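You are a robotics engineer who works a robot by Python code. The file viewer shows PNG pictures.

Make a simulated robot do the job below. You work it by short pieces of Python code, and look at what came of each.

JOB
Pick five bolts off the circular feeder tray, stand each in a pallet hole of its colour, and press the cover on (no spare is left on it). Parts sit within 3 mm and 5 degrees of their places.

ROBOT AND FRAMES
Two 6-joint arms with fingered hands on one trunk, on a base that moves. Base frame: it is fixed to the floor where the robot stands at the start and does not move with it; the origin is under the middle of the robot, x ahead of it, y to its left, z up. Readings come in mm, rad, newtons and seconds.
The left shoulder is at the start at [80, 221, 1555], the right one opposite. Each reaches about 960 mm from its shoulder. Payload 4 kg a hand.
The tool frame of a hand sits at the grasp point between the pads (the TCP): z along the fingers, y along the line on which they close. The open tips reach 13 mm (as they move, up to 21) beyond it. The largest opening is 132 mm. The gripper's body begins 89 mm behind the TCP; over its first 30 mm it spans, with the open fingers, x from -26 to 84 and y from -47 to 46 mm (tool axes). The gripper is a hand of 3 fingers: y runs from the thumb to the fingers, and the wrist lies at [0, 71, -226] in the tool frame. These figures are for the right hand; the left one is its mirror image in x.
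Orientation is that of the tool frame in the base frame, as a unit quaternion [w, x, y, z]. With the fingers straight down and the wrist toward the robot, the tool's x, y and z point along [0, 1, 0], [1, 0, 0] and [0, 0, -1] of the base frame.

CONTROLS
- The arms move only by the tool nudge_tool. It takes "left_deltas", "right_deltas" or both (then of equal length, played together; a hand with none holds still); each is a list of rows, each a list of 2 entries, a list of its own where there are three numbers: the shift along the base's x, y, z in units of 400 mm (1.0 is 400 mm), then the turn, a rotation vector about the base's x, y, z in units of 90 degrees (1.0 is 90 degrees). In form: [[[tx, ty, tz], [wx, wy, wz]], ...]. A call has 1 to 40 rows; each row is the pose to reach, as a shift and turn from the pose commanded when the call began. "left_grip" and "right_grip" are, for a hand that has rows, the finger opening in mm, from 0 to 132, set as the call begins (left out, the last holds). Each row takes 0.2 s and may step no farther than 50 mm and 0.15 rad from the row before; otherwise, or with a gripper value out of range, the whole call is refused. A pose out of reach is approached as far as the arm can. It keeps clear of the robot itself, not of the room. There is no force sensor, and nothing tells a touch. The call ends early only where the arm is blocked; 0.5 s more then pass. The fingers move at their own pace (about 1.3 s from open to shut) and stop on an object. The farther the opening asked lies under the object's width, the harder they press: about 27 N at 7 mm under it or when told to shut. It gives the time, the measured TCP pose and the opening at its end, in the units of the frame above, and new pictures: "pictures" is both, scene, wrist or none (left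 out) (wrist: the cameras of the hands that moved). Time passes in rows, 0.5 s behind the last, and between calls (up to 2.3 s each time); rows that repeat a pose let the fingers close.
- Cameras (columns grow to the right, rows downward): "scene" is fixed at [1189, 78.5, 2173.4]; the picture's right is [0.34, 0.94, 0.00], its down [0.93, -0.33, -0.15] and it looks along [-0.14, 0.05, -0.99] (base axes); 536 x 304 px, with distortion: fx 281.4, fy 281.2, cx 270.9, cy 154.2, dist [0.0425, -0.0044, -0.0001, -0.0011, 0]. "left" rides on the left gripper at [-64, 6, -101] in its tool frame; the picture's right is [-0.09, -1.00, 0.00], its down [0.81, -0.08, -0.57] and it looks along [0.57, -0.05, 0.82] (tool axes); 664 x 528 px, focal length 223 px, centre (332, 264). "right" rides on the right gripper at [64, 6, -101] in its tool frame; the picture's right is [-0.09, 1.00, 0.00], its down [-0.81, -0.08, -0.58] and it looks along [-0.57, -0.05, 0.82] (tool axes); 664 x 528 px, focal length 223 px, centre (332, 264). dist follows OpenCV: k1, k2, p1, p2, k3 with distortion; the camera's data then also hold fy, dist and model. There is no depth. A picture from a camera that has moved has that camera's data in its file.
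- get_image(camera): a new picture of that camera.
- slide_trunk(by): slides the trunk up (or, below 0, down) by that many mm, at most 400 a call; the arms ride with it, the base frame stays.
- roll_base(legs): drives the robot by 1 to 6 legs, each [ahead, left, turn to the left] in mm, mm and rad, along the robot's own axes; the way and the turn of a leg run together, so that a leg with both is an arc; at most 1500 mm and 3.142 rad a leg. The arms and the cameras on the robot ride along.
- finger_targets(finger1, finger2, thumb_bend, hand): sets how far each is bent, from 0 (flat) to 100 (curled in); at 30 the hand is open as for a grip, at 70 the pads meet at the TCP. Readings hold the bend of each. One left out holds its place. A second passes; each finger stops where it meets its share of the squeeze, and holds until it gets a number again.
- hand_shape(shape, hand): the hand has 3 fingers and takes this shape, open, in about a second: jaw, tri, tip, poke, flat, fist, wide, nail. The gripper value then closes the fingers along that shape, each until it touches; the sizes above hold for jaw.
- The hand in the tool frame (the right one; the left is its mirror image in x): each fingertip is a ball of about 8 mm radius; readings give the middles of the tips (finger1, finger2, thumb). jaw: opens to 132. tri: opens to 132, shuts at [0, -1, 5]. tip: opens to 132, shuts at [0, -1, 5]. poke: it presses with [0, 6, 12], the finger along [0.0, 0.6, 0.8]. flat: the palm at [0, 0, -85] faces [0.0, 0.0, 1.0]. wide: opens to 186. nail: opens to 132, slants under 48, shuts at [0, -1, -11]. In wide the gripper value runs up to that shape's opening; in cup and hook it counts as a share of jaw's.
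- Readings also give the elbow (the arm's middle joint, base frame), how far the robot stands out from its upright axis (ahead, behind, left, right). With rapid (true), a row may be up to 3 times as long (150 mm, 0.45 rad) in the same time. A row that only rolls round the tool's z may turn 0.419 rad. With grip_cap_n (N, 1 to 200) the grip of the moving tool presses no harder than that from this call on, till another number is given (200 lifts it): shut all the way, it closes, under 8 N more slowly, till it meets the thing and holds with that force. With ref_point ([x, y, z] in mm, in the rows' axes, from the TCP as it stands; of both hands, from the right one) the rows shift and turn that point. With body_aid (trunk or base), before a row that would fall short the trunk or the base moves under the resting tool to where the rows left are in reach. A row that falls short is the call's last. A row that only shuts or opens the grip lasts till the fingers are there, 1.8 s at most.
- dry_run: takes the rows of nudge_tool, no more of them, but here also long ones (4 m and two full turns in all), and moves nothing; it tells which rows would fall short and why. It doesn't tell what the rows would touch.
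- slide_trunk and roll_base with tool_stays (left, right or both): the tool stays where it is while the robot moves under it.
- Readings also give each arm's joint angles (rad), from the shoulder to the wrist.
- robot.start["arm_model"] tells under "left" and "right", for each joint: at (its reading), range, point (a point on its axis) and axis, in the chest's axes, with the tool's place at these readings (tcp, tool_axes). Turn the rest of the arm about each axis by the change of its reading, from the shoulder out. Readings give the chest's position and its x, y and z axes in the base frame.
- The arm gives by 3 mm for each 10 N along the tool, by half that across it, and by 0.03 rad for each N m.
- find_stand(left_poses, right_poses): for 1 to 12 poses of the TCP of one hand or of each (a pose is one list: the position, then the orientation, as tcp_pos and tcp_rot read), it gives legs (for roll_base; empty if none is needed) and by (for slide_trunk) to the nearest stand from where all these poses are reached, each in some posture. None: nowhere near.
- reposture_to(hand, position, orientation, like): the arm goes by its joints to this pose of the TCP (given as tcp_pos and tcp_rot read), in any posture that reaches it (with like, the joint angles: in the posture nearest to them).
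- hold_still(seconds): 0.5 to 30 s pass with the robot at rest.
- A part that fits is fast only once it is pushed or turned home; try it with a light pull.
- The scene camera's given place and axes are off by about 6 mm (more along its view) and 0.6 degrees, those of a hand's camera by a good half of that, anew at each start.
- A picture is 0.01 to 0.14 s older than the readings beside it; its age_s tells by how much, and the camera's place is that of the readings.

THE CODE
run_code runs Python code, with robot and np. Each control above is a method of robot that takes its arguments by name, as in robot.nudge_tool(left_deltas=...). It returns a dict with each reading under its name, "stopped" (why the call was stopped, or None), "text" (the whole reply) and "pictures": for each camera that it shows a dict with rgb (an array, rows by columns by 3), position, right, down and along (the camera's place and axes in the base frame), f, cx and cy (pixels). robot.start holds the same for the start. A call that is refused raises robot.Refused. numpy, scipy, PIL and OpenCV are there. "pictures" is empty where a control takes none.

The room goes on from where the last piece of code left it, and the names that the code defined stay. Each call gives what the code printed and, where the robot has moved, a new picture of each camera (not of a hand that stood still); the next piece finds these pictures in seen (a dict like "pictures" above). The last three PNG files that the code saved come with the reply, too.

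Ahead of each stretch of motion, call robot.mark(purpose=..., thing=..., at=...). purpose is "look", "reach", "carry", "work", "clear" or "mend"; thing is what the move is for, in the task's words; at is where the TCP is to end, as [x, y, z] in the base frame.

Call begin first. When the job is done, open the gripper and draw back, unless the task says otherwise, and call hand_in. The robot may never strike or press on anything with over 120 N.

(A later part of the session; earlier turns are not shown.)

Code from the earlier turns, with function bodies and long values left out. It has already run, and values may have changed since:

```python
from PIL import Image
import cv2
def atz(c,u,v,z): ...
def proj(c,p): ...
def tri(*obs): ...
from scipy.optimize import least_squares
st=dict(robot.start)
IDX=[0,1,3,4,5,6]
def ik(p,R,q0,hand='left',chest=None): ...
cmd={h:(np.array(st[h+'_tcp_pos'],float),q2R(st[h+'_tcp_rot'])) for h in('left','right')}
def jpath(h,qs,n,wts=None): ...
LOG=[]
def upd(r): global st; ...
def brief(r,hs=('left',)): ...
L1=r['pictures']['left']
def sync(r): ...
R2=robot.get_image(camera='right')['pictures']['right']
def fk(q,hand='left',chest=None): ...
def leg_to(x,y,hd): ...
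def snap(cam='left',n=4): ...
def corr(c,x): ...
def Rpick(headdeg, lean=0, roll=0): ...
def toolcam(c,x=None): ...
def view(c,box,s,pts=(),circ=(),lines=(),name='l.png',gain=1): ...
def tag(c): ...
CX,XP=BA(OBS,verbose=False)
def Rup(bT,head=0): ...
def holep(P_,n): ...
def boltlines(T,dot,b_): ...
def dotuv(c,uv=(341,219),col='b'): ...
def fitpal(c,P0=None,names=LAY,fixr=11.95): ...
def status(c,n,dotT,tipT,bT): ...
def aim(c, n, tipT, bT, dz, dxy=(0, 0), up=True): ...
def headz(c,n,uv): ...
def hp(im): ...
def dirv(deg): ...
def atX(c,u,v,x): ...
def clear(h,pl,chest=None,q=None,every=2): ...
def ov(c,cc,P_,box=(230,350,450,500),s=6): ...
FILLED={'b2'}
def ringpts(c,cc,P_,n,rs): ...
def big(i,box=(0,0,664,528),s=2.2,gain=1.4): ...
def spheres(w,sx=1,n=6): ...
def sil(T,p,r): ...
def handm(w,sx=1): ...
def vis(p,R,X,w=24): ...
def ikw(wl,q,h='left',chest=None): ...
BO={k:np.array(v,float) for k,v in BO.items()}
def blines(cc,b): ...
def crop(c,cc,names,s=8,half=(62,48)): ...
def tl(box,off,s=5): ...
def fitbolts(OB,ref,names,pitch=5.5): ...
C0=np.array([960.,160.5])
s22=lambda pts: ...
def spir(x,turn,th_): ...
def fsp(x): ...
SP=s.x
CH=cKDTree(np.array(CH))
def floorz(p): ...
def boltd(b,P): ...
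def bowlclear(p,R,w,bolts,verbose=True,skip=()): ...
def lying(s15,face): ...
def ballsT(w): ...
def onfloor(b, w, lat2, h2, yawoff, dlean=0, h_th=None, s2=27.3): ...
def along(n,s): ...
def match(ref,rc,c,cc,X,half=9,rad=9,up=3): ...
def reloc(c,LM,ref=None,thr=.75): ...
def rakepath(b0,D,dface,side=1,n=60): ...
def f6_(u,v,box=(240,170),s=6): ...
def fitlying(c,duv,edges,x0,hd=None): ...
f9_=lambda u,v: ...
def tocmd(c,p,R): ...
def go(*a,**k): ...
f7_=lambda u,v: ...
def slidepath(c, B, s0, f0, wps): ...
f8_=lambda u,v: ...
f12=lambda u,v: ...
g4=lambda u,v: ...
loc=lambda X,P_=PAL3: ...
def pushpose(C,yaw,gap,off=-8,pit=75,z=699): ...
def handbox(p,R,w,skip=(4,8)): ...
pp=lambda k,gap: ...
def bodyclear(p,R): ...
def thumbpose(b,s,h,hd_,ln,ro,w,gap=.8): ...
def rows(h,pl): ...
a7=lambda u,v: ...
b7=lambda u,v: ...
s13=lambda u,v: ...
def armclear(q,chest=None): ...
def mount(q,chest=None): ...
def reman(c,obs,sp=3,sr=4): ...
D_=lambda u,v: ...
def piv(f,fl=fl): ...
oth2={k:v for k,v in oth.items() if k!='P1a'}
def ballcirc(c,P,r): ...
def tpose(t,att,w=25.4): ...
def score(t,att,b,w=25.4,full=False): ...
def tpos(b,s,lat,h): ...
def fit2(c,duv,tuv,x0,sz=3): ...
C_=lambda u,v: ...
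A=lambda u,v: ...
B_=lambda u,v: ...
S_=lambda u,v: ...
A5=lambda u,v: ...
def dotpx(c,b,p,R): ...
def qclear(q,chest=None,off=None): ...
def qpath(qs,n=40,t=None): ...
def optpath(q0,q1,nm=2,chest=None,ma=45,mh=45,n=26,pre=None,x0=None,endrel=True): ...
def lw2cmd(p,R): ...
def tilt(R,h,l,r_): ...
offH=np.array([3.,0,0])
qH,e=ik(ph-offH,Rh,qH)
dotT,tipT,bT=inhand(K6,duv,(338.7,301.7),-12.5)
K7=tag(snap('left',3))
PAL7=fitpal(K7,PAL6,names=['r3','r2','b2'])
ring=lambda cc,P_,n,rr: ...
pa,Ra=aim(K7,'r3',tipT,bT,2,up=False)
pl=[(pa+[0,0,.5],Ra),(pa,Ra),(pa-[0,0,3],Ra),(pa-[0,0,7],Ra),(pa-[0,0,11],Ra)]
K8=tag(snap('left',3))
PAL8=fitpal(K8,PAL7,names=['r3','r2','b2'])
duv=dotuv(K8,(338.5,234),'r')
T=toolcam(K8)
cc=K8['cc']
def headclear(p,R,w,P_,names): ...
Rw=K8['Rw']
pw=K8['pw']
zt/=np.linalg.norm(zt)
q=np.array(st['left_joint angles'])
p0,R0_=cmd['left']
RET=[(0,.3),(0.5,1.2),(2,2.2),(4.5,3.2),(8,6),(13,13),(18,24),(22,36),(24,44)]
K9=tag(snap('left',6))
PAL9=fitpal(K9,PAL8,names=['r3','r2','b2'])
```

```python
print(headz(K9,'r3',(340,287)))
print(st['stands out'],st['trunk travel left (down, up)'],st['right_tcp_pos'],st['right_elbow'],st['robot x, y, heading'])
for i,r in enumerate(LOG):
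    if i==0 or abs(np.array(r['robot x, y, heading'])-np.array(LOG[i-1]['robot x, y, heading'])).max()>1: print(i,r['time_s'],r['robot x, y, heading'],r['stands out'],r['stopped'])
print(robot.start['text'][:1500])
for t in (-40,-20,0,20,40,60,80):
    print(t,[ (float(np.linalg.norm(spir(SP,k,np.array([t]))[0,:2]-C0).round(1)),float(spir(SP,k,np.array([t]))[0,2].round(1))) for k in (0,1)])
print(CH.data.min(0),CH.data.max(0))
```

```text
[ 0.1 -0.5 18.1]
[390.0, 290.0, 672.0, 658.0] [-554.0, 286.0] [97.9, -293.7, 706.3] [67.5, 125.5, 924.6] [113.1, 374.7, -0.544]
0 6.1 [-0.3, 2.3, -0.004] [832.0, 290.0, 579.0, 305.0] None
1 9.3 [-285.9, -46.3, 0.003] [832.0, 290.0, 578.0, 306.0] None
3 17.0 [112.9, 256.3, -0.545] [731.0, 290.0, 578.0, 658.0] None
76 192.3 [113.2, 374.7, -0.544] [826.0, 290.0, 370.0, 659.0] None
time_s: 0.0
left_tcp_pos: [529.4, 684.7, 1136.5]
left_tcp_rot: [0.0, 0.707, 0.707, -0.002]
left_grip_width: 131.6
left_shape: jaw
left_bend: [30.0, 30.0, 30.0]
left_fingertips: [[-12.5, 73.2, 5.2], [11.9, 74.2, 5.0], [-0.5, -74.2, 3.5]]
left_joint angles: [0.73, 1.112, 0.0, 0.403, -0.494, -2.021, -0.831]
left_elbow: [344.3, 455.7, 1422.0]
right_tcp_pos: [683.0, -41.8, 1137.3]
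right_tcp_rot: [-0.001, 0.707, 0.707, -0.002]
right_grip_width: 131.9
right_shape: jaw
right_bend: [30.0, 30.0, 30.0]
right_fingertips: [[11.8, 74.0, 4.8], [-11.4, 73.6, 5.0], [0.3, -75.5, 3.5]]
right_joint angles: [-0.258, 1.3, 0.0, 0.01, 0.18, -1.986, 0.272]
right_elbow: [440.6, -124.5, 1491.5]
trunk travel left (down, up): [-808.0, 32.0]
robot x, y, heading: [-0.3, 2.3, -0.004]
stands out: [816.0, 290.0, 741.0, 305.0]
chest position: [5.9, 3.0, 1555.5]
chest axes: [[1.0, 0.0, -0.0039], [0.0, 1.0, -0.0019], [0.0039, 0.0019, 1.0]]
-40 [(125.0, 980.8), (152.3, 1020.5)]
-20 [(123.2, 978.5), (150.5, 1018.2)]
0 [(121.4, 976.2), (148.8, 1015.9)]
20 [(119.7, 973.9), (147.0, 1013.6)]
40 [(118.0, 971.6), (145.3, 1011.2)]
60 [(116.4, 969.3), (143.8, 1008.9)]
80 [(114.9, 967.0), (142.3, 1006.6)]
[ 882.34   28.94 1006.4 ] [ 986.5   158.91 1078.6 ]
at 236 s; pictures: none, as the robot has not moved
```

```python
b3a=BO['P3a'].copy();b3b=BO['P3b'].copy()
oth3={k:v for k,v in oth2.items() if k!='P3a'}
def axpose(b,w,lean,yaw=0,hth=8.3,hf=8.3,gap=None,lat=0):
    # fingers astride the head's top, thumb behind the tip
    u=(b[1]-b[0])/48.3;face=np.degrees(np.arctan2(-u[1],-u[0]));B=np.array(ballsT(w));mid=b[0]+25.15*u+lat*np.r_[dirv(face-90)[:2],0]
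    def pose(x):
        R=Rpick(face-90+yaw,lean,x[0]);c=R@((B[0]+B[1])/4+B[2]/2);return np.r_[mid[:2],x[1]]-c,R
    def f(x):
        p,R=pose(x);P=B@R.T+p;h=P[:,2]-floorz(P);return [h[2]-hth,min(h[0],h[1])-hf]
    x=least_squares(f,[0,968.]).x;return *pose(x),(round(face-90+yaw,1),lean,round(float(x[0]),1))
for w in (53,45):
  for ln in (-4,-8,-12,-16):
    p,R,att=axpose(b3a,w,ln);P=np.array(ballsT(w))@R.T+p;print(w,att,(P[:,2]-floorz(P)).round(1),round(bodyclear(p,R)),end='');bowlclear(p,R,w,{**oth3,'P3a':b3a})
TH=np.degrees(-0.544)
for by in (256,230,205):
  for cz in (1330,1303,1270):
    ch=[115.5,by-.5,cz,TH];s=''
    for ln in (-8,-12,-16):
        p,R,att=axpose(b3a,50,ln);qq,e=ik(p-[5,-3,-3],R,np.array([.35,1.1,0,.6,.6,-1.5,1.9]),'left',ch);s+=' | %s %.0f m%d a%d'%(qq[IDX].round(2),e,min(mount(qq,ch)),min(armclear(qq,ch)))
    print(by,cz,s)
```

```text
53 (np.float64(11.0), -4, -4.0) [12.4  8.3  8.3] 20   [1058.5  169.3  957.5] floor -0.2(th0.0) trk0 -2.5(f10.3) P3b 3.8(f20.0) P3a 4.1(f20.0)
53 (np.float64(11.0), -8, -4.7) [14.   8.3  8.3] 25   [1059.2  169.5  958. ] floor -0.2(th0.0) trk0 -1.5(f10.2) P3b 3.7(f20.0) P3a 4.1(th0.0)
53 (np.float64(11.0), -12, -5.5) [15.6  8.3  8.3] 31   [1059.9  169.8  958.6] floor -0.2(th0.0) trk0 -0.6(f10.0) P3b 3.7(f20.0) P3a 4.1(th0.0)
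53 (np.float64(11.0), -16, -6.2) [17.2  8.3  8.3] 31   [1060.5  170.1  959.1] floor -0.2(th0.0) trk0 0.0(f10.0) P3b 3.7(f20.0) P3a 4.1(th0.0)
45 (np.float64(11.0), -4, -4.4) [12.4  8.3  8.3] 20   [1058.4  169.7  957.5] floor -0.2(th0.0) trk0 -1.5(f10.3) P3b -0.5(f20.0) P3a -0.2(th0.0)
45 (np.float64(11.0), -8, -5.2) [14.   8.3  8.3] 25   [1059.1  170.   958. ] floor -0.2(th0.0) trk0 -0.4(f10.2) P3b -0.5(f20.0) P3a -0.2(th0.0)
45 (np.float64(11.0), -12, -6.0) [15.7  8.3  8.3] 31   [1059.8  170.2  958.5] floor -0.2(th0.0) trk0 0.5(f10.2) P3b -0.6(f20.0) P3a -0.2(th0.0)
45 (np.float64(11.0), -16, -6.9) [17.2  8.3  8.3] 31   [1060.5  170.5  959.1] floor -0.2(th0.0) trk0 1.1(f10.0) P3b -0.6(f20.0) P3a -0.3(th0.0)
256 1330  | [ 0.29  1.27  0.22  0.56 -1.05  1.79] 26 m40 a40 | [ 0.28  1.26  0.22  0.52 -1.02  1.79] 18 m34 a35 | [ 0.26  1.26  0.22  0.48 -0.99  1.78] 10 m29 a29
256 1303  | [ 0.29  1.3   0.22  0.55 -1.1   1.82] 22 m40 a40 | [ 0.28  1.3   0.22  0.51 -1.07  1.81] 14 m35 a35 | [ 0.26  1.3   0.22  0.47 -1.03  1.81] 6 m29 a29
256 1270  | [ 0.29  1.35  0.22  0.53 -1.15  1.85] 19 m42 a41 | [ 0.28  1.35  0.22  0.5  -1.12  1.84] 11 m37 a36 | [ 0.26  1.35  0.22  0.45 -1.08  1.84] 3 m31 a31
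230 1330  | [ 0.32  1.27  0.22  0.57 -1.09  1.77] 21 m30 a30 | [ 0.31  1.27  0.22  0.53 -1.05  1.76] 13 m25 a24 | [ 0.3   1.26  0.22  0.49 -1.02  1.76] 5 m20 a19
230 1303  | [ 0.32  1.31  0.22  0.55 -1.13  1.79] 18 m30 a30 | [ 0.31  1.3   0.22  0.52 -1.1   1.79] 10 m25 a25 | [ 0.3   1.3   0.22  0.48 -1.06  1.78] 2 m20 a20
230 1270  | [ 0.32  1.35  0.22  0.54 -1.18  1.82] 15 m32 a32 | [ 0.31  1.35  0.22  0.51 -1.15  1.82] 7 m27 a27 | [ 0.3   1.28  0.37  0.45 -1.18  1.85] 0 m29 a31
205 1330  | [ 0.36  1.27  0.22  0.57 -1.12  1.74] 18 m21 a20 | [ 0.35  1.27  0.22  0.54 -1.08  1.73] 10 m16 a15 | [ 0.33  1.26  0.22  0.5  -1.05  1.73] 1 m11 a10
205 1303  | [ 0.36  1.31  0.22  0.56 -1.16  1.77] 15 m21 a21 | [ 0.35  1.3   0.22  0.53 -1.13  1.76] 6 m16 a16 | [ 0.33  1.22  0.4   0.47 -1.17  1.8 ] 0 m17 a20
205 1270  | [ 0.36  1.35  0.22  0.55 -1.21  1.8 ] 12 m22 a23 | [ 0.35  1.35  0.22  0.52 -1.18  1.79] 3 m17 a18 | [ 0.33  1.21  0.51  0.46 -1.26  1.85] 0 m31 a35
at 236 s; pictures: none, as the robot has not moved
```

```python
s=snap('scene',6);SCN=s
view(s,(215,5,345,95),10,name='s.png',gain=1.8)
rr=snap('right',3);Image.fromarray(cv2.resize((255*(rr['rgb']/255.)**.7).astype(np.uint8),None,fx=1.6,fy=1.6,interpolation=cv2.INTER_CUBIC)).save('r.png')
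print(rr['position'],rr['along'],rr['right'])
ims=[]
for n in ('L1','R2','L3','L4'):
    v=globals()[n];print(n,np.round(v['position']),np.round(v['along'],2));ims.append((255*(v['rgb']/255.)**.7).astype(np.uint8))
Image.fromarray(np.vstack([np.hstack(ims[:2]),np.hstack(ims[2:])])).save('a.png')
```

```text
[ 165.3 -251.9  797.1] [-0.58 -0.33 -0.74] [-0.29 -0.77  0.57]
L1 [ 670.  548. 1275.] [-0.2  -0.54 -0.82]
R2 [ 434.  -28. 1283.] [ 0.   -0.55 -0.83]
L3 [ 973.  376. 1275.] [-0.45 -0.36 -0.82]
L4 [ 830.  382. 1133.] [-0.38 -0.43 -0.82]
at 236 s; pictures: s.png, r.png, a.png
```

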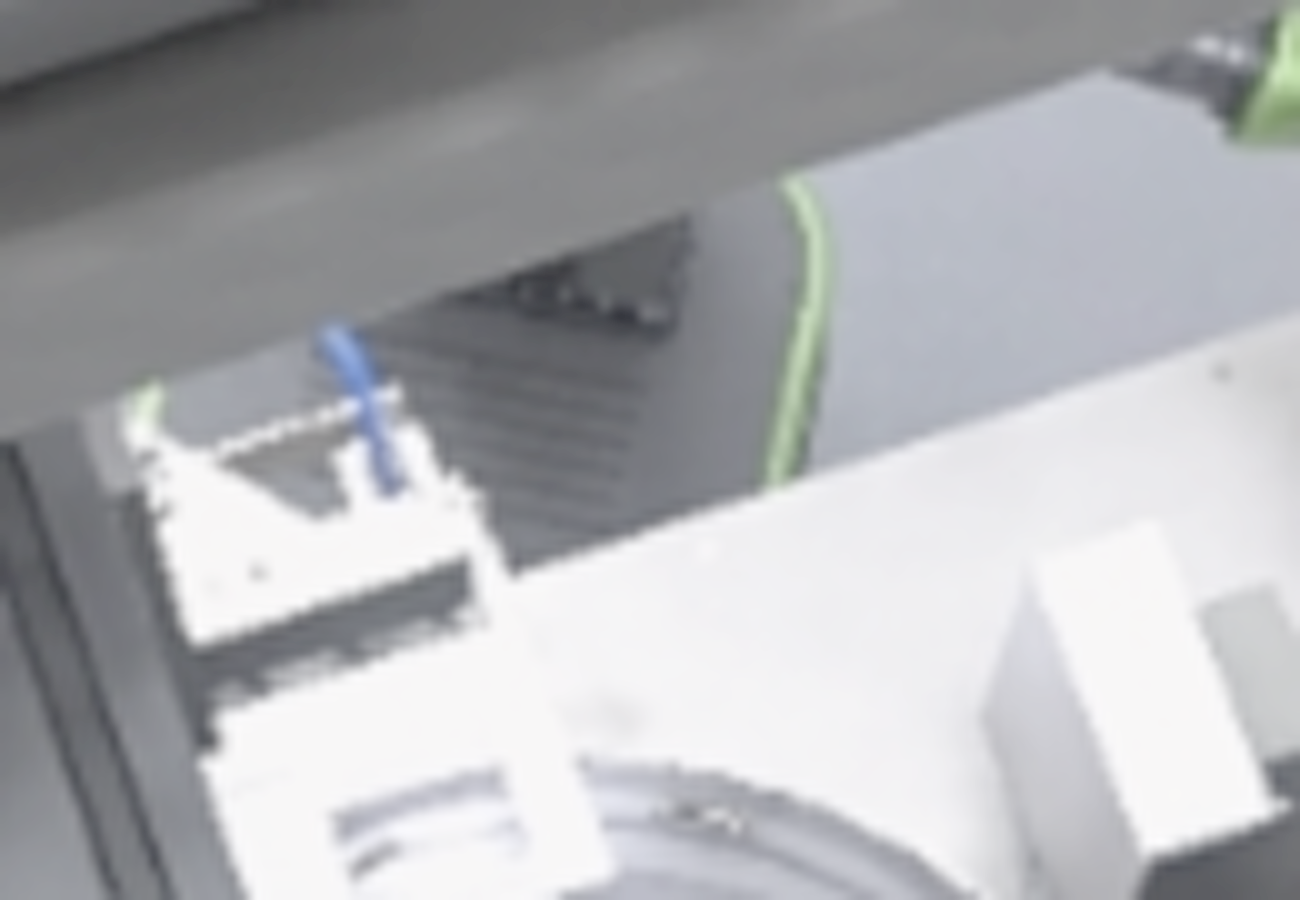

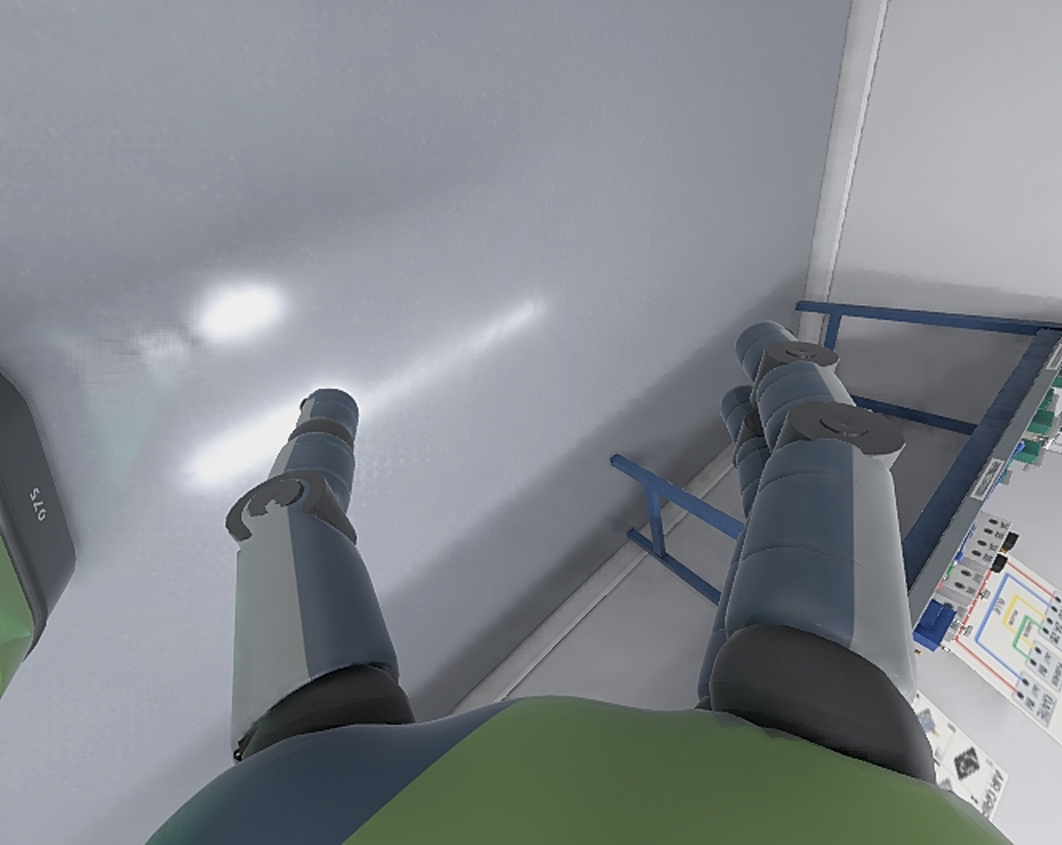

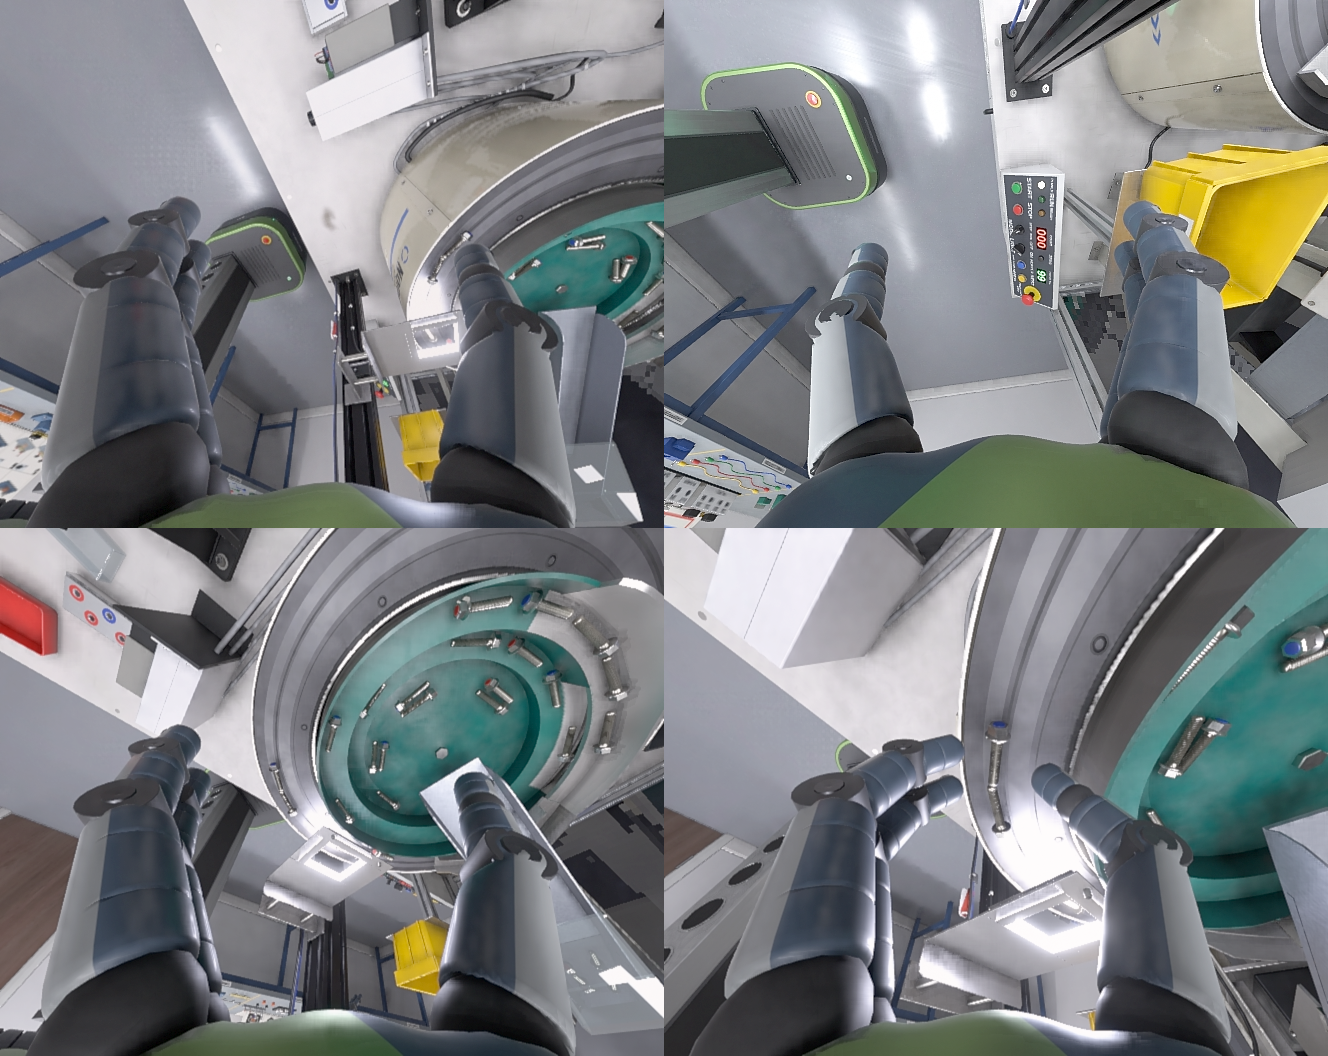

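```python
view(R2,(20,40,400,330),3.5,name='a.png',gain=1.3)
view(L1,(180,150,380,380),5,name='b.png',gain=1.3)
print([ (r['time_s'],r['robot x, y, heading'],np.round(r['right_tcp_pos']),np.round(r['left_tcp_pos'])) for r in LOG[:4]])
```

```text
[(6.1, [-0.3, 2.3, -0.004], array([ 718.,  -46., 1182.]), array([ 648.,  487., 1173.])), (9.3, [-285.9, -46.3, 0.003], array([ 435.,  -91., 1182.]), array([ 363.,  443., 1174.])), (13.5, [-285.8, -46.3, 0.003], array([  52., -626.,  960.]), array([ 363.,  441., 1174.])), (17.0, [112.9, 256.3, -0.545], array([ 102., -415.,  962.]), array([ 922.,  335., 1173.]))]
at 236 s; pictures: a.png, b.png
```

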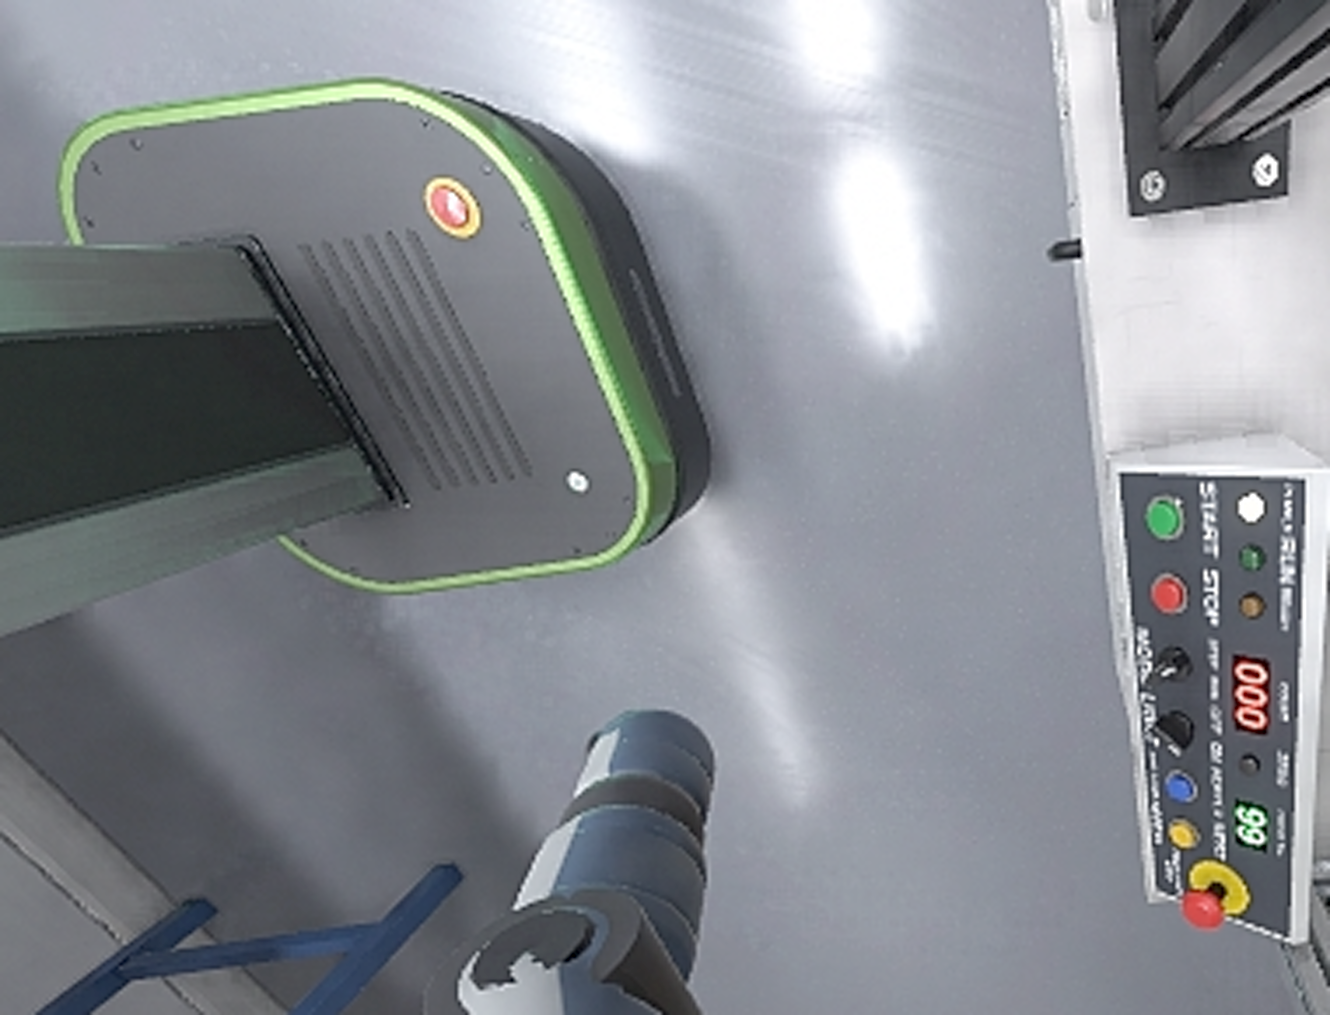

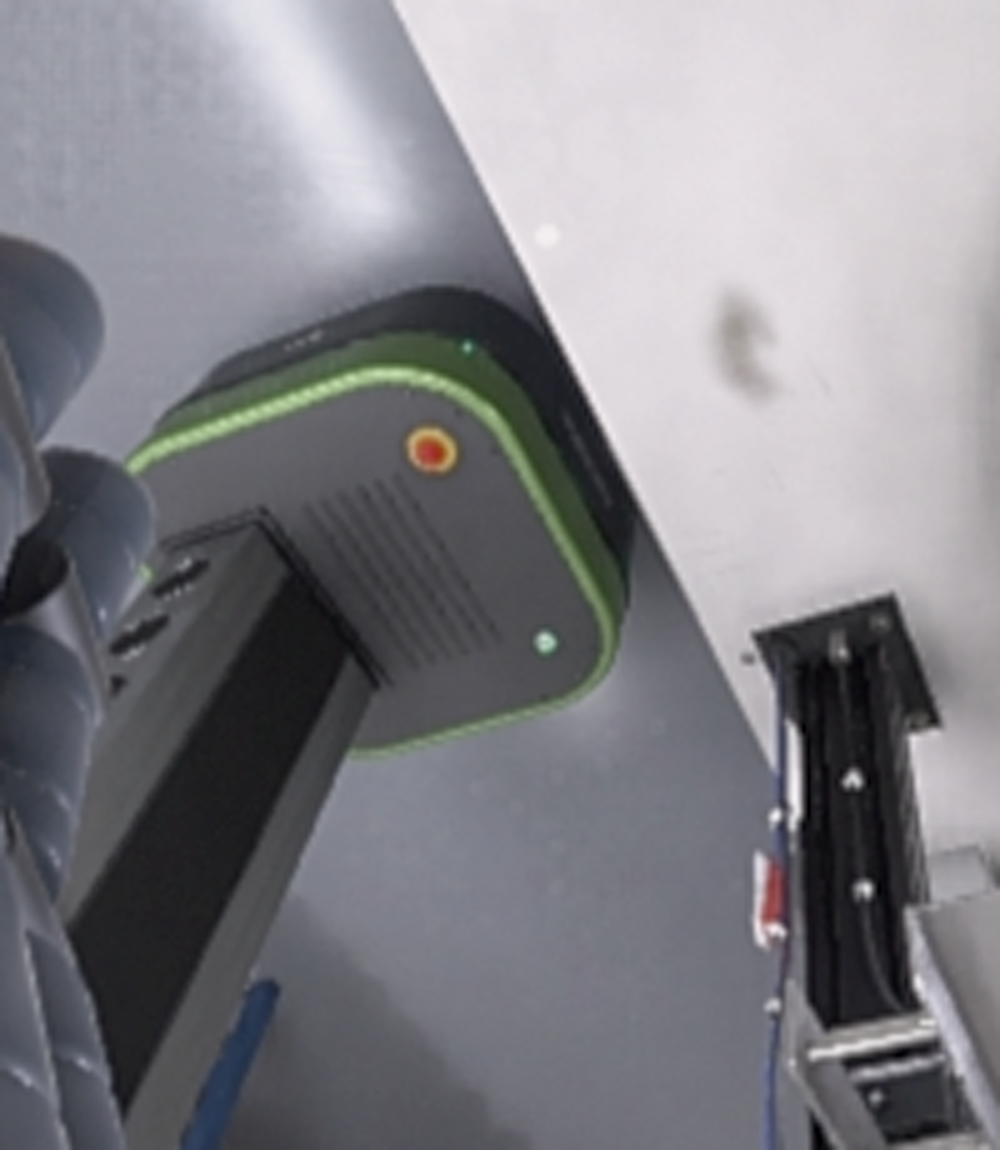

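```python
A=lambda u,v:f6_(u,v,(20,40),3.5);Bq=lambda u,v:f6_(u,v,(180,150),5)
base2=np.array([-285.9,-46.3,0])
rim=[(62,180),(90,122),(140,105),(250,92),(360,80),(420,90),(480,125),(530,180),(570,250),(610,350),(645,460),(650,510),(635,550),(600,570),(500,585),(400,596),(350,590),(290,550)]
for z in (200,250,300):
    P=np.array([atz(R2,*A(*x),z) for x in rim])-base2;print(z,P[:,:2].round().tolist())
print('estop',tri((R2,*A(452,207)),(dict(L1,position=L1['position']+base2-[-.3,2.3,0]),*Bq(432,451)))[0]-base2)
bump=[(440,92),(520,118),(580,155),(630,205),(670,300),(708,420),(711,470),(695,510),(650,545)]
for z in (20,60,100):
    P=np.array([atz(R2,*A(*x),z) for x in bump])-base2;print(z,P[:,:2].round().tolist())
for nm,x,z in (('edge',(1062,60),683),('edge',(1100,420),683),('edge',(1148,895),683),('strip',(1045,0),0),('strip',(1085,400),0),('strip',(1045,0),100),('strip',(1085,400),100),('knob',(1050,252),500),('knob',(1050,252),300)):
    print(nm,atz(R2,*A(*x),z).round())
print(R2['position'])
```

```text
200 [[-237.0, 203.0], [-176.0, 242.0], [-120.0, 249.0], [-12.0, 248.0], [96.0, 246.0], [149.0, 233.0], [192.0, 202.0], [219.0, 154.0], [231.0, 91.0], [231.0, -6.0], [220.0, -126.0], [201.0, -185.0], [161.0, -232.0], [105.0, -251.0], [-32.0, -253.0], [-165.0, -250.0], [-222.0, -234.0], [-262.0, -175.0]]
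250 [[-193.0, 194.0], [-135.0, 232.0], [-82.0, 238.0], [22.0, 237.0], [125.0, 235.0], [175.0, 223.0], [216.0, 193.0], [242.0, 148.0], [253.0, 88.0], [253.0, -5.0], [243.0, -119.0], [225.0, -176.0], [186.0, -220.0], [133.0, -239.0], [3.0, -241.0], [-124.0, -238.0], [-179.0, -222.0], [-217.0, -166.0]]
300 [[-149.0, 185.0], [-93.0, 221.0], [-43.0, 228.0], [56.0, 227.0], [154.0, 225.0], [201.0, 213.0], [240.0, 185.0], [265.0, 142.0], [276.0, 85.0], [276.0, -3.0], [266.0, -113.0], [249.0, -166.0], [212.0, -209.0], [161.0, -227.0], [38.0, -228.0], [-83.0, -225.0], [-135.0, -210.0], [-171.0, -157.0]]
estop [159.5 133.4 264.6]
20 [[75.0, 265.0], [153.0, 234.0], [205.0, 194.0], [243.0, 140.0], [251.0, 37.0], [245.0, -109.0], [224.0, -175.0], [180.0, -227.0], [93.0, -269.0]]
60 [[95.0, 257.0], [171.0, 227.0], [222.0, 188.0], [258.0, 136.0], [266.0, 37.0], [260.0, -105.0], [240.0, -169.0], [197.0, -220.0], [113.0, -260.0]]
100 [[116.0, 249.0], [189.0, 220.0], [238.0, 182.0], [273.0, 133.0], [281.0, 36.0], [275.0, -101.0], [256.0, -163.0], [214.0, -212.0], [133.0, -251.0]]
edge [473.  68. 683.]
edge [ 475. -122.  683.]
edge [ 476. -571.  683.]
strip [505. 232.   0.]
strip [ 502. -198.    0.]
strip [499. 212. 100.]
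strip [ 496. -185.  100.]
knob [459. -19. 500.]
knob [466. -16. 300.]
[ 433.7  -28.5 1282.7]
at 236 s; pictures: none, as the robot has not moved
```

```python
def chof(r):
    ax=np.array(r['chest axes']);return [*r['chest position'],np.degrees(np.arctan2(ax[0][1],ax[0][0]))]
for i in (51,53,55,59,60,64,67):
    r=LOG[i];qq=np.array(r['left_joint angles']);print(i,(np.array(r['left_tcp_pos'])-fk(qq,'left',[117.5,254,r['chest position'][2],-31.2])[0]).round(1),qq[IDX].round(2))
OB=np.array([7.,-3.,-4.])
q3=np.array([.3,1.2,0,.5,.5,-1.2,1.85])
for by in (256,240,225):
  for cz in (1260,1230,1200):
    ch=[117.5,by-2.3,cz,-31.2];s=''
    for ln in (-13,-16,-19):
        p,R,att=axpose(b3a,50,ln,lat=-1);qq,e=ik(p-OB,R,q3,'left',ch);s+=' | %s %.0f m%d a%d'%(qq[IDX].round(2),e,min(mount(qq,ch)),min(armclear(qq,ch)[1:]))
    print(by,cz,s)
```

```text
51 [ 5.4  0.  -2.8] [ 0.41  1.04  0.78  0.68 -1.61  1.83]
53 [ 5.8  0.3 -1.9] [ 0.35  1.06  0.67  0.59 -1.37  2.15]
55 [ 5.5  0.4 -1.5] [ 0.38  1.33  0.15  0.62 -1.47  1.64]
59 [ 6.1  0.  -1.3] [ 0.3   1.26  0.3   0.25 -1.15  2.67]
60 [ 6.7 -0.2 -1.3] [ 0.36  1.01  0.79  0.6  -1.4   2.21]
64 [ 5.6 -0.3 -2.2] [ 0.35  1.03  0.72  0.57 -1.34  2.24]
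67 [ 6.3 -1.1 -1.8] [ 0.36  1.06  0.83  0.56 -1.47  2.31]
256 1260  | [ 0.28  1.37  0.22  0.48 -1.14  1.86] 5 m34 a94 | [ 0.27  1.3   0.36  0.43 -1.18  1.89] 0 m37 a76 | [ 0.26  1.2   0.55  0.39 -1.22  1.92] 0 m49 a51
256 1230  | [ 0.28  1.41  0.22  0.47 -1.18  1.88] 3 m37 a85 | [ 0.27  1.3   0.43  0.42 -1.25  1.92] 0 m48 a58 | [ 0.26  1.22  0.59  0.38 -1.28  1.94] 0 m60 a37
256 1200  | [ 0.28  1.45  0.22  0.46 -1.22  1.9 ] 2 m41 a75 | [ 0.27  1.33  0.46  0.41 -1.3   1.95] 0 m57 a45 | [ 0.26  1.25  0.61  0.37 -1.33  1.96] 0 m68 a25
240 1260  | [ 0.3   1.37  0.22  0.49 -1.16  1.84] 2 m28 a93 | [ 0.29  1.24  0.48  0.43 -1.24  1.89] 0 m40 a61 | [ 0.28  1.17  0.62  0.39 -1.26  1.91] 0 m51 a42
240 1230  | [ 0.3   1.41  0.22  0.48 -1.2   1.86] 0 m31 a84 | [ 0.29  1.26  0.52  0.43 -1.3   1.92] 0 m51 a46 | [ 0.28  1.19  0.65  0.39 -1.32  1.94] 0 m62 a29
240 1200  | [ 0.3   1.41  0.3   0.46 -1.28  1.9 ] 0 m41 a65 | [ 0.29  1.29  0.54  0.42 -1.35  1.94] 0 m61 a34 | [ 0.28  1.23  0.67  0.38 -1.36  1.96] 0 m70 a17
225 1260  | [ 0.32  1.33  0.3   0.48 -1.21  1.85] 0 m26 a82 | [ 0.31  1.21  0.54  0.44 -1.28  1.89] 0 m42 a52 | [ 0.3   1.14  0.67  0.4  -1.29  1.9 ] 0 m53 a36
225 1230  | [ 0.32  1.32  0.4   0.47 -1.29  1.89] 0 m38 a62 | [ 0.31  1.23  0.58  0.43 -1.34  1.92] 0 m53 a38 | [ 0.3   1.17  0.7   0.4  -1.35  1.93] 0 m63 a22
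225 1200  | [ 0.32  1.35  0.43  0.46 -1.35  1.92] 0 m47 a49 | [ 0.31  1.26  0.6   0.43 -1.38  1.94] 0 m64 a27 | [ 0.3   1.21  0.72  0.39 -1.39  1.95] 0 m71 a11
at 236 s; pictures: none, as the robot has not moved
```

```python
CHS=[117.5,237.7,1230,-31.2];res=[]
for f in (5,15,25,35,45):
  for y in (200,206,212,218):
    for x in (985,992,999,1006,1013):
        b=lying(np.array([x,y]),f);p,R,att=axpose(b,53,-6);d=bowlclear(p,R,53,oth3,verbose=False);d.pop('floor');d={'A'+k:v for k,v in d.items()};d['Abody']=bodyclear(p,R)
        p2,R2_,att=onfloor(b,21,19,6.5,-5,1,7,27);d2=bowlclear(p2,R2_,21,oth3,verbose=False);d2.pop('floor');d.update(d2);d['body']=bodyclear(p2,R2_)
        if min(d.values())<2: continue
        qq,e=ik(p-OB,R,np.array([.3,1.2,0,.5,.5,-1.5,.5]),'left',CHS);d['Aq4']=(qq[3]-.3)*50-e;d['Am']=min(mount(qq,CHS))-8;j6=qq[5]
        qq,e=ik(p2-OB,R2_,q3,'left',CHS);d['q4']=(qq[3]-.3)*50-e;d['m']=min(mount(qq,CHS))-8
        k=sorted(d,key=d.get)[:3];res.append((round(float(d[k[0]]),1),f,x,y,[(a,round(float(d[a]))) for a in k],round(float(j6),2),round(float(qq[5]),2)))
res.sort(reverse=True)
for r_ in res[:12]: print(r_)
```

```text
(-29.8, 25, 985, 200, [('Aq4', -30), ('Abody', 4), ('P2a', 4)], -2.01, -1.61)
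(-32.1, 25, 992, 200, [('Aq4', -32), ('P2a', 4), ('Anut', 6)], -2.01, -1.59)
(-35.3, 25, 999, 200, [('Aq4', -35), ('Anut', 4), ('P2a', 4)], -2.01, -1.56)
(-35.8, 35, 1013, 200, [('Aq4', -36), ('Anut', 2), ('Atrk0', 2)], -1.96, -1.45)
(-39.1, 25, 1006, 200, [('Aq4', -39), ('AP3b', 3), ('Anut', 4)], -2.01, -1.53)
(-46.4, 15, 992, 200, [('Aq4', -46), ('chute', 4), ('P2a', 4)], -2.01, -1.64)
(-48.2, 15, 999, 200, [('Aq4', -48), ('AP3b', 4), ('P2a', 4)], -2.01, -1.61)
at 236 s; pictures: none, as the robot has not moved
```

```python
OB=np.array([6.,0.,-2.]);CHS=[117.5,229.7,1250,-31.2];res=[]
for f in (15,25,35,45,55,65,75):
  for y in (200,208,216,224):
    for x in range(905,1035,10):
        b=lying(np.array([x,y]),f)
        p2,R2_,att=onfloor(b,21,19,6.5,-5,1,7,27);d2=bowlclear(p2,R2_,21,oth3,verbose=False);d2.pop('floor');d2['body']=bodyclear(p2,R2_)
        if min(d2.values())<2: continue
        for ln in (-10,0):
            p,R,att=axpose(b,53,ln);d=bowlclear(p,R,53,oth3,verbose=False);d.pop('floor');d={'A'+k:v for k,v in d.items()};d['Abody']=bodyclear(p,R);d.update(d2)
            if min(d.values())<1: continue
            qq,e=ik(p-OB,R,np.array([.3,1.2,0,.5,.5,-1.5,.5]),'left',CHS);d['Aq4']=(qq[3]-.3)*50-e;d['Am']=min(mount(qq,CHS))-8;j6=qq[5]
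            qq,e=ik(p2-OB,R2_,q3+[0,0,0,0,0,0,.6],'left',CHS);d['q4']=(qq[3]-.3)*50-e;d['m']=min(mount(qq,CHS))-8
            k=sorted(d,key=d.get)[:3];res.append((round(float(d[k[0]]),1),f,x,y,ln,[(a,round(float(d[a]))) for a in k],round(float(j6),2),round(float(qq[6]),2)))
res.sort(reverse=True)
for r_ in res[:12]: print(r_)
```

```text
(7.7, 55, 925, 208, -10, [('Abody', 8), ('Achute', 8), ('AP2a', 9)], -2.01, 2.75)
(5.3, 65, 915, 200, -10, [('Achute', 5), ('Abody', 6), ('trk1', 10)], -2.01, 2.92)
(4.7, 55, 925, 200, -10, [('chute', 5), ('Abody', 5), ('Achute', 5)], -2.01, 2.76)
(4.6, 65, 915, 208, -10, [('trk1', 5), ('Abody', 7), ('Achute', 7)], -2.01, 2.92)
(4.5, 55, 915, 208, -10, [('trk1', 4), ('trk0', 8), ('Abody', 8)], -2.01, 2.76)
(3.1, 55, 915, 200, -10, [('chute', 3), ('Abody', 6), ('trk1', 9)], -2.01, 2.77)
(2.5, 55, 925, 216, -10, [('AP2a', 2), ('trk1', 5), ('trk0', 7)], -2.01, 2.75)
(2.3, 75, 905, 200, -10, [('trk1', 2), ('Achute', 6), ('Abody', 7)], -1.96, 3.0)
(2.1, 65, 905, 200, 0, [('trk1', 2), ('Achute', 2), ('trk0', 7)], -2.01, 2.93)
(2.1, 65, 905, 200, -10, [('trk1', 2), ('Abody', 4), ('trk0', 7)], -2.01, 2.93)
(-8.5, 35, 985, 200, -10, [('Aq4', -9), ('Achute', 2), ('Anut', 2)], -1.97, 2.39)
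(-18.0, 25, 985, 200, -10, [('Aq4', -18), ('P2a', 4), ('Achute', 6)], -2.01, 2.22)
at 236 s; pictures: none, as the robot has not moved
```

```python
hr2=holep(PAL9,'r2');print(hr2)
for by in (225,232,240):
    ch=[115.3,by-1,1250,-31.2];s=''
    for back,dz in ((0,22),(0,-9),(20,30)):
        R=Rup(bT,17);p=hr2+[0,0,dz]-R@tipT-back*dirv(17)[:3] if len(dirv(17))==3 else hr2+[0,0,dz]-R@tipT-back*np.r_[dirv(17),0]
        qq,e=ik(p-offH,R,qH,'left',ch);s+=' | %s %.0f'%(qq[IDX].round(2),e)
    for P_,hd_ in (((775,757,724),90),((697,729,750),99),((775,757,724),0),((697,729,750),9)):
        qq,e=ik(np.array(P_,float),Rpick(hd_),np.array([1.3,.3,0,1.2,.5,-1.2,2.3 if hd_>50 else 1]),'left',ch);s+='\n    cover %s %s %.0f'%(hd_,qq[IDX].round(2),e)
    print(by,s)
BY=232.;DY=st['robot x, y, heading'][1]-BY
pX,RX,att=axpose(b3a,53,-15,lat=-1);print(pX,att)
pV=pX+[-4,DY,112];q=np.array(st['left_joint angles'])
qV,e=ik(pV-OB,RX,q3);print(qV.round(2),e)
qA,e=ik(fk(q)[0]+[0,-3,45],fk(q)[1],q)
x0=np.zeros((2,6));x0[:,1]=[-.2,-.2];x0[:,2]=[.6,.6]
FKO=np.array([4.,0,-1])
QS,xx=optpath(qA,qV,x0=x0.ravel(),ma=50,mh=50)
for qq in qpath(QS,16):
    a,ia,h,ih,p,R=qclear(qq);print(qq[IDX].round(2),p.round(),'z',R[:,2].round(2),'cam',(-R[:,0]).round(2),round(a),ia,round(h),ih)
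for yy,cz in ((330,1303),(280,1303),(BY,1303),(BY,1275),(BY,1250)):
    ch=[116.5,yy-1.5,cz,-31.2];a,ia,h,ih,p,R=qclear(qV,ch,OB);print(yy,cz,p.round(),mount(qV,ch),armclear(qV,ch),round(h),ih)
```

```text
[680.01 753.3  717.54]
225  | [ 1.72  0.12  1.35  1.38 -1.56 -0.1 ] 0 | [ 1.72  0.15  1.23  1.39 -1.54 -0.2 ] 0 | [ 1.76  0.08  1.42  1.38 -1.6  -0.08] 0
    cover 90 [ 1.29  0.52  1.17  0.49 -1.19  2.33] 0
    cover 99 [ 1.34  0.3   1.6   0.41 -1.32  2.52] 0
    cover 0 [ 1.3   1.04  0.22  0.49 -1.74  0.78] 5
    cover 9 [ 1.36  0.56  1.15  0.63 -2.01  1.15] 26
232  | [ 1.71  0.1   1.37  1.38 -1.55 -0.1 ] 0 | [ 1.71  0.13  1.25  1.39 -1.53 -0.19] 0 | [ 1.75  0.06  1.44  1.38 -1.6  -0.07] 0
    cover 90 [ 1.29  0.51  1.2   0.49 -1.2   2.34] 0
    cover 99 [ 1.33  0.28  1.62  0.4  -1.33  2.53] 0
    cover 0 [ 1.29  1.04  0.22  0.5  -1.74  0.79] 3
    cover 9 [ 1.35  0.54  1.18  0.63 -2.01  1.17] 27
240  | [ 1.71  0.08  1.4   1.38 -1.55 -0.09] 0 | [ 1.71  0.1   1.28  1.39 -1.53 -0.19] 0 | [ 1.75  0.04  1.47  1.38 -1.59 -0.07] 0
    cover 90 [ 1.28  0.49  1.22  0.48 -1.2   2.35] 0
    cover 99 [ 1.32  0.27  1.64  0.4  -1.33  2.54] 0
    cover 0 [ 1.28  0.99  0.32  0.51 -1.79  0.82] 0
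    cover 9 [ 1.34  0.52  1.22  0.64 -2.01  1.19] 28
[1059.37  169.82  959.08] (np.float64(11.0), -15, -6.0)
[ 0.29  1.33  0.    0.48  0.44 -1.34  1.94] 3.7945439959770424e-13
[ 1.57 -0.2   1.71  1.39 -1.41 -0.03] [685. 782. 827.] z [ 0.94  0.3  -0.15] cam [ 0.17 -0.07  0.98] 108 7 74 8
[ 1.45 -0.16  1.86  1.29 -1.46  0.24] [720. 757. 872.] z [ 0.95  0.21 -0.24] cam [ 0.26 -0.06  0.96] 93 10 56 10
[ 1.35 -0.1   1.98  1.19 -1.5   0.49] [748. 731. 910.] z [ 0.93  0.15 -0.33] cam [ 0.35 -0.06  0.94] 91 10 57 10
[ 1.24 -0.04  2.06  1.11 -1.54  0.72] [771. 704. 942.] z [ 0.9   0.12 -0.42] cam [ 0.43 -0.06  0.9 ] 107 10 78 11
[ 1.14  0.03  2.11  1.03 -1.58  0.92] [791. 677. 968.] z [ 0.87  0.1  -0.49] cam [ 0.5  -0.05  0.87] 131 10 75 11
[ 1.04  0.11  2.13  0.96 -1.62  1.09] [812. 650. 988.] z [ 0.83  0.09 -0.55] cam [ 0.56 -0.04  0.83] 151 0 79 11
[ 0.94  0.2   2.1   0.91 -1.66  1.24] [ 834.  620. 1002.] z [ 0.78  0.07 -0.62] cam [ 0.62 -0.03  0.78] 134 0 69 5
[ 0.85  0.31  2.04  0.86 -1.71  1.37] [ 860.  587. 1012.] z [ 0.72  0.04 -0.69] cam [ 0.69 -0.03  0.72] 116 0 52 5
[ 0.75  0.43  1.94  0.82 -1.76  1.49] [ 887.  553. 1023.] z [ 0.65  0.02 -0.76] cam [ 0.76 -0.03  0.65] 111 0 47 5
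[ 0.67  0.55  1.82  0.77 -1.79  1.6 ] [ 914.  517. 1037.] z [ 0.58  0.01 -0.81] cam [ 0.81 -0.03  0.58] 115 0 62 5
[ 0.59  0.67  1.69  0.72 -1.8   1.68] [ 940.  483. 1058.] z [ 0.52  0.02 -0.85] cam [ 0.85 -0.03  0.52] 126 0 73 19
[ 0.52  0.79  1.54  0.67 -1.78  1.75] [ 969.  448. 1076.] z [ 0.47  0.03 -0.88] cam [ 0.88 -0.01  0.47] 146 0 80 19
[ 0.46  0.92  1.33  0.62 -1.71  1.81] [ 999.  411. 1086.] z [ 0.41  0.05 -0.91] cam [0.91 0.04 0.41] 151 20 73 20
[ 0.4   1.05  1.08  0.56 -1.61  1.87] [1026.  373. 1088.] z [ 0.34  0.07 -0.94] cam [0.93 0.09 0.35] 148 20 57 20
[ 0.34  1.19  0.79  0.5  -1.49  1.91] [1046.  339. 1083.] z [ 0.28  0.1  -0.95] cam [0.95 0.14 0.29] 145 20 50 20
[ 0.29  1.33  0.48  0.44 -1.34  1.94] [1053.  313. 1072.] z [ 0.23  0.15 -0.96] cam [0.95 0.18 0.26] 139 20 42 20
330 1303 [1057.  265. 1068.] [112, 113, 117, 117] [111, 205, 190, 176] 50 20
280 1303 [1057.  215. 1068.] [64, 65, 70, 69] [61, 176, 164, 155] 65 20
232.0 1303 [1057.  167. 1068.] [18, 18, 27, 22] [13, 153, 147, 145] 49 ch
232.0 1275 [1057.  167. 1040.] [18, 22, 42, 22] [13, 128, 121, 118] 41 ch
232.0 1250 [1057.  167. 1015.] [22, 33, 59, 27] [19, 107, 98, 93] 38 ch
at 236 s; pictures: none, as the robot has not moved
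```

```python
pV=np.array([1042,197+DY,1074]);qV,e=ik(pV-OB,RX,q3);print(qV.round(2),e)
QS,xx=optpath(qA,qV,x0=xx,ma=50,mh=50)
for yy,cz in ((280,1303),(BY,1303),(BY,1250)):
    ch=[116.5,yy-1.5,cz,-31.2];a,ia,h,ih,p,R=qclear(qV,ch,OB);print(yy,cz,p.round(),mount(qV,ch),armclear(qV,ch),round(h),ih)
pl_,Q_=jpath('left',[q]+QS,22,wts=[.06,.333,.333,.334])
cl=[qclear(x) for x in Q_];print([ (round(c_[0]),round(c_[2])) for c_ in cl])
p00,R00,_=fk(q);dp=cmd['left'][0]-p00;n=len(pl_)
pl=[(p+dp*(1-(i+1)/n)+(OB-[0,2,2])*(i+1)/n,R) for i,(p,R) in enumerate(pl_)]
d=robot.dry_run(left_deltas=rows('left',pl));print(d['text'][:200]);assert 'every row' in d['text']
robot.mark(purpose='reach',thing='last red bolt on the feeder tray',at=[1059,170,959])
r=go(pl=pl,pictures='wrist',left_grip=53,grip_cap_n=10)
```

```text
[ 0.33  1.2   0.    0.75  0.44 -1.48  1.97] 1.2321238199868572e-13
280 1303 [1044.  242. 1071.] [80, 83, 92, 85] [79, 150, 132, 135] 64 20
232.0 1303 [1044.  194. 1071.] [33, 38, 52, 38] [31, 122, 108, 119] 60 ch
232.0 1250 [1044.  194. 1018.] [50, 62, 85, 52] [48, 82, 62, 68] 44 ch
left step load 0.7007310009808193
[(85, 46), (113, 77), (110, 73), (103, 64), (101, 64), (105, 75), (115, 79), (127, 67), (134, 60), (135, 63), (121, 65), (109, 49), (108, 51), (112, 65), (116, 63), (122, 58), (133, 60), (131, 63), (129, 50), (131, 40), (135, 40), (139, 43)]
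every row is in reach
left fingertips at the last pose, as now bent (base frame): [[1046.0, 360.0, 1089.0], [1023.0, 356.0, 1083.0], [1043.0, 318.0, 1083.0]]
t 240.5 stopped None chest [116.1, 374.0, 1303.1] [113.1, 374.6, -0.544]
left [1042.5  339.4 1073.9] err [0.5 1.7 1.9] rot err deg [0.35 0.23 0.19] w 52.7 q [0.328, 1.199, 0.0, 0.77, 0.438, -1.497, 1.974] tips [[-12.2, 33.5, -7.2], [12.7, 34.8, -8.1], [0.0, -35.5, -9.0]]
at 241 s; pictures: scene, left
```

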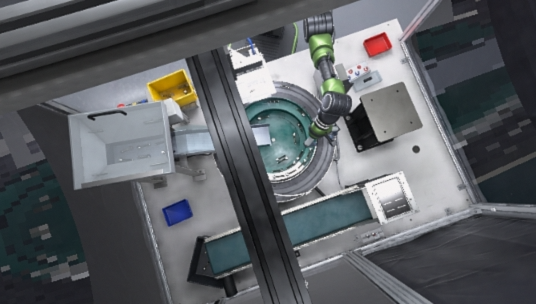

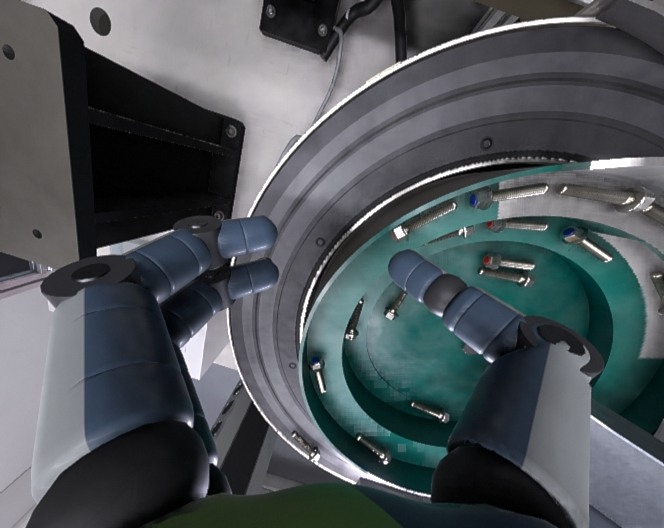

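```python
K10=tag(snap('left',4))
x0_,y0_,h0_=st['robot x, y, heading']
leg=leg_to(113.0,BY,h0_);print(leg)
r=robot.roll_base(legs=[leg]);upd(r);LOG.append(r);brief(r,['left']);print(r['stopped'],r['stands out'])
assert not r['stopped']
q=np.array(st['left_joint angles']);print(mount(q),armclear(q),st['left_tcp_pos'])
K11=tag(snap('left',4))
assert abs(st['left_tcp_pos'][0]-1042)<8 and abs(st['left_tcp_pos'][1]-197)<12
r=robot.slide_trunk(by=-53);upd(r);LOG.append(r);brief(r,['left'])
sync(r);LOG.pop()
q=np.array(st['left_joint angles']);print(mount(q),armclear(q))
K12=tag(snap('left',6));K12['cc']=corr(K12,CX);cc=K12['cc']
view(K12,(240,170,520,380),5,lines=[proj(cc,b) for b in (b3a,b3b,BO['P2a'])],gain=1.3)
```

```text
[73.71887708327351, -122.06677337253255, 0.0]
t 242.7 stopped None chest [117.0, 233.6, 1303.0] [110.4, 234.8, -0.544]
left [1043.   200.6 1073.4] err [   1.  -137.1    1.4] rot err deg [0.25 0.1  0.17] w 52.7 q [0.328, 1.199, 0.0, 0.771, 0.44, -1.496, 1.974] tips [[-12.2, 33.5, -7.2], [12.7, 34.8, -8.1], [0.0, -35.5, -9.0]]
None [872.0, 290.0, 507.0, 658.0]
[38, 42, 55, 43] [36, 124, 109, 120] [1043.0, 200.6, 1073.4]
t 244.0 stopped None chest [115.9, 232.7, 1250.5] [110.4, 234.8, -0.544]
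left [1044.4  199.4 1021.8] err [   2.4 -138.3  -50.2] rot err deg [0.25 0.1  0.17] w 52.7 q [0.328, 1.196, 0.0, 0.773, 0.44, -1.496, 1.974] tips [[-12.2, 33.5, -7.2], [12.7, 34.8, -8.1], [0.0, -35.5, -9.0]]
[53, 64, 85, 54] [51, 83, 63, 70]
at 244 s; pictures: scene, right, left, l.png
```

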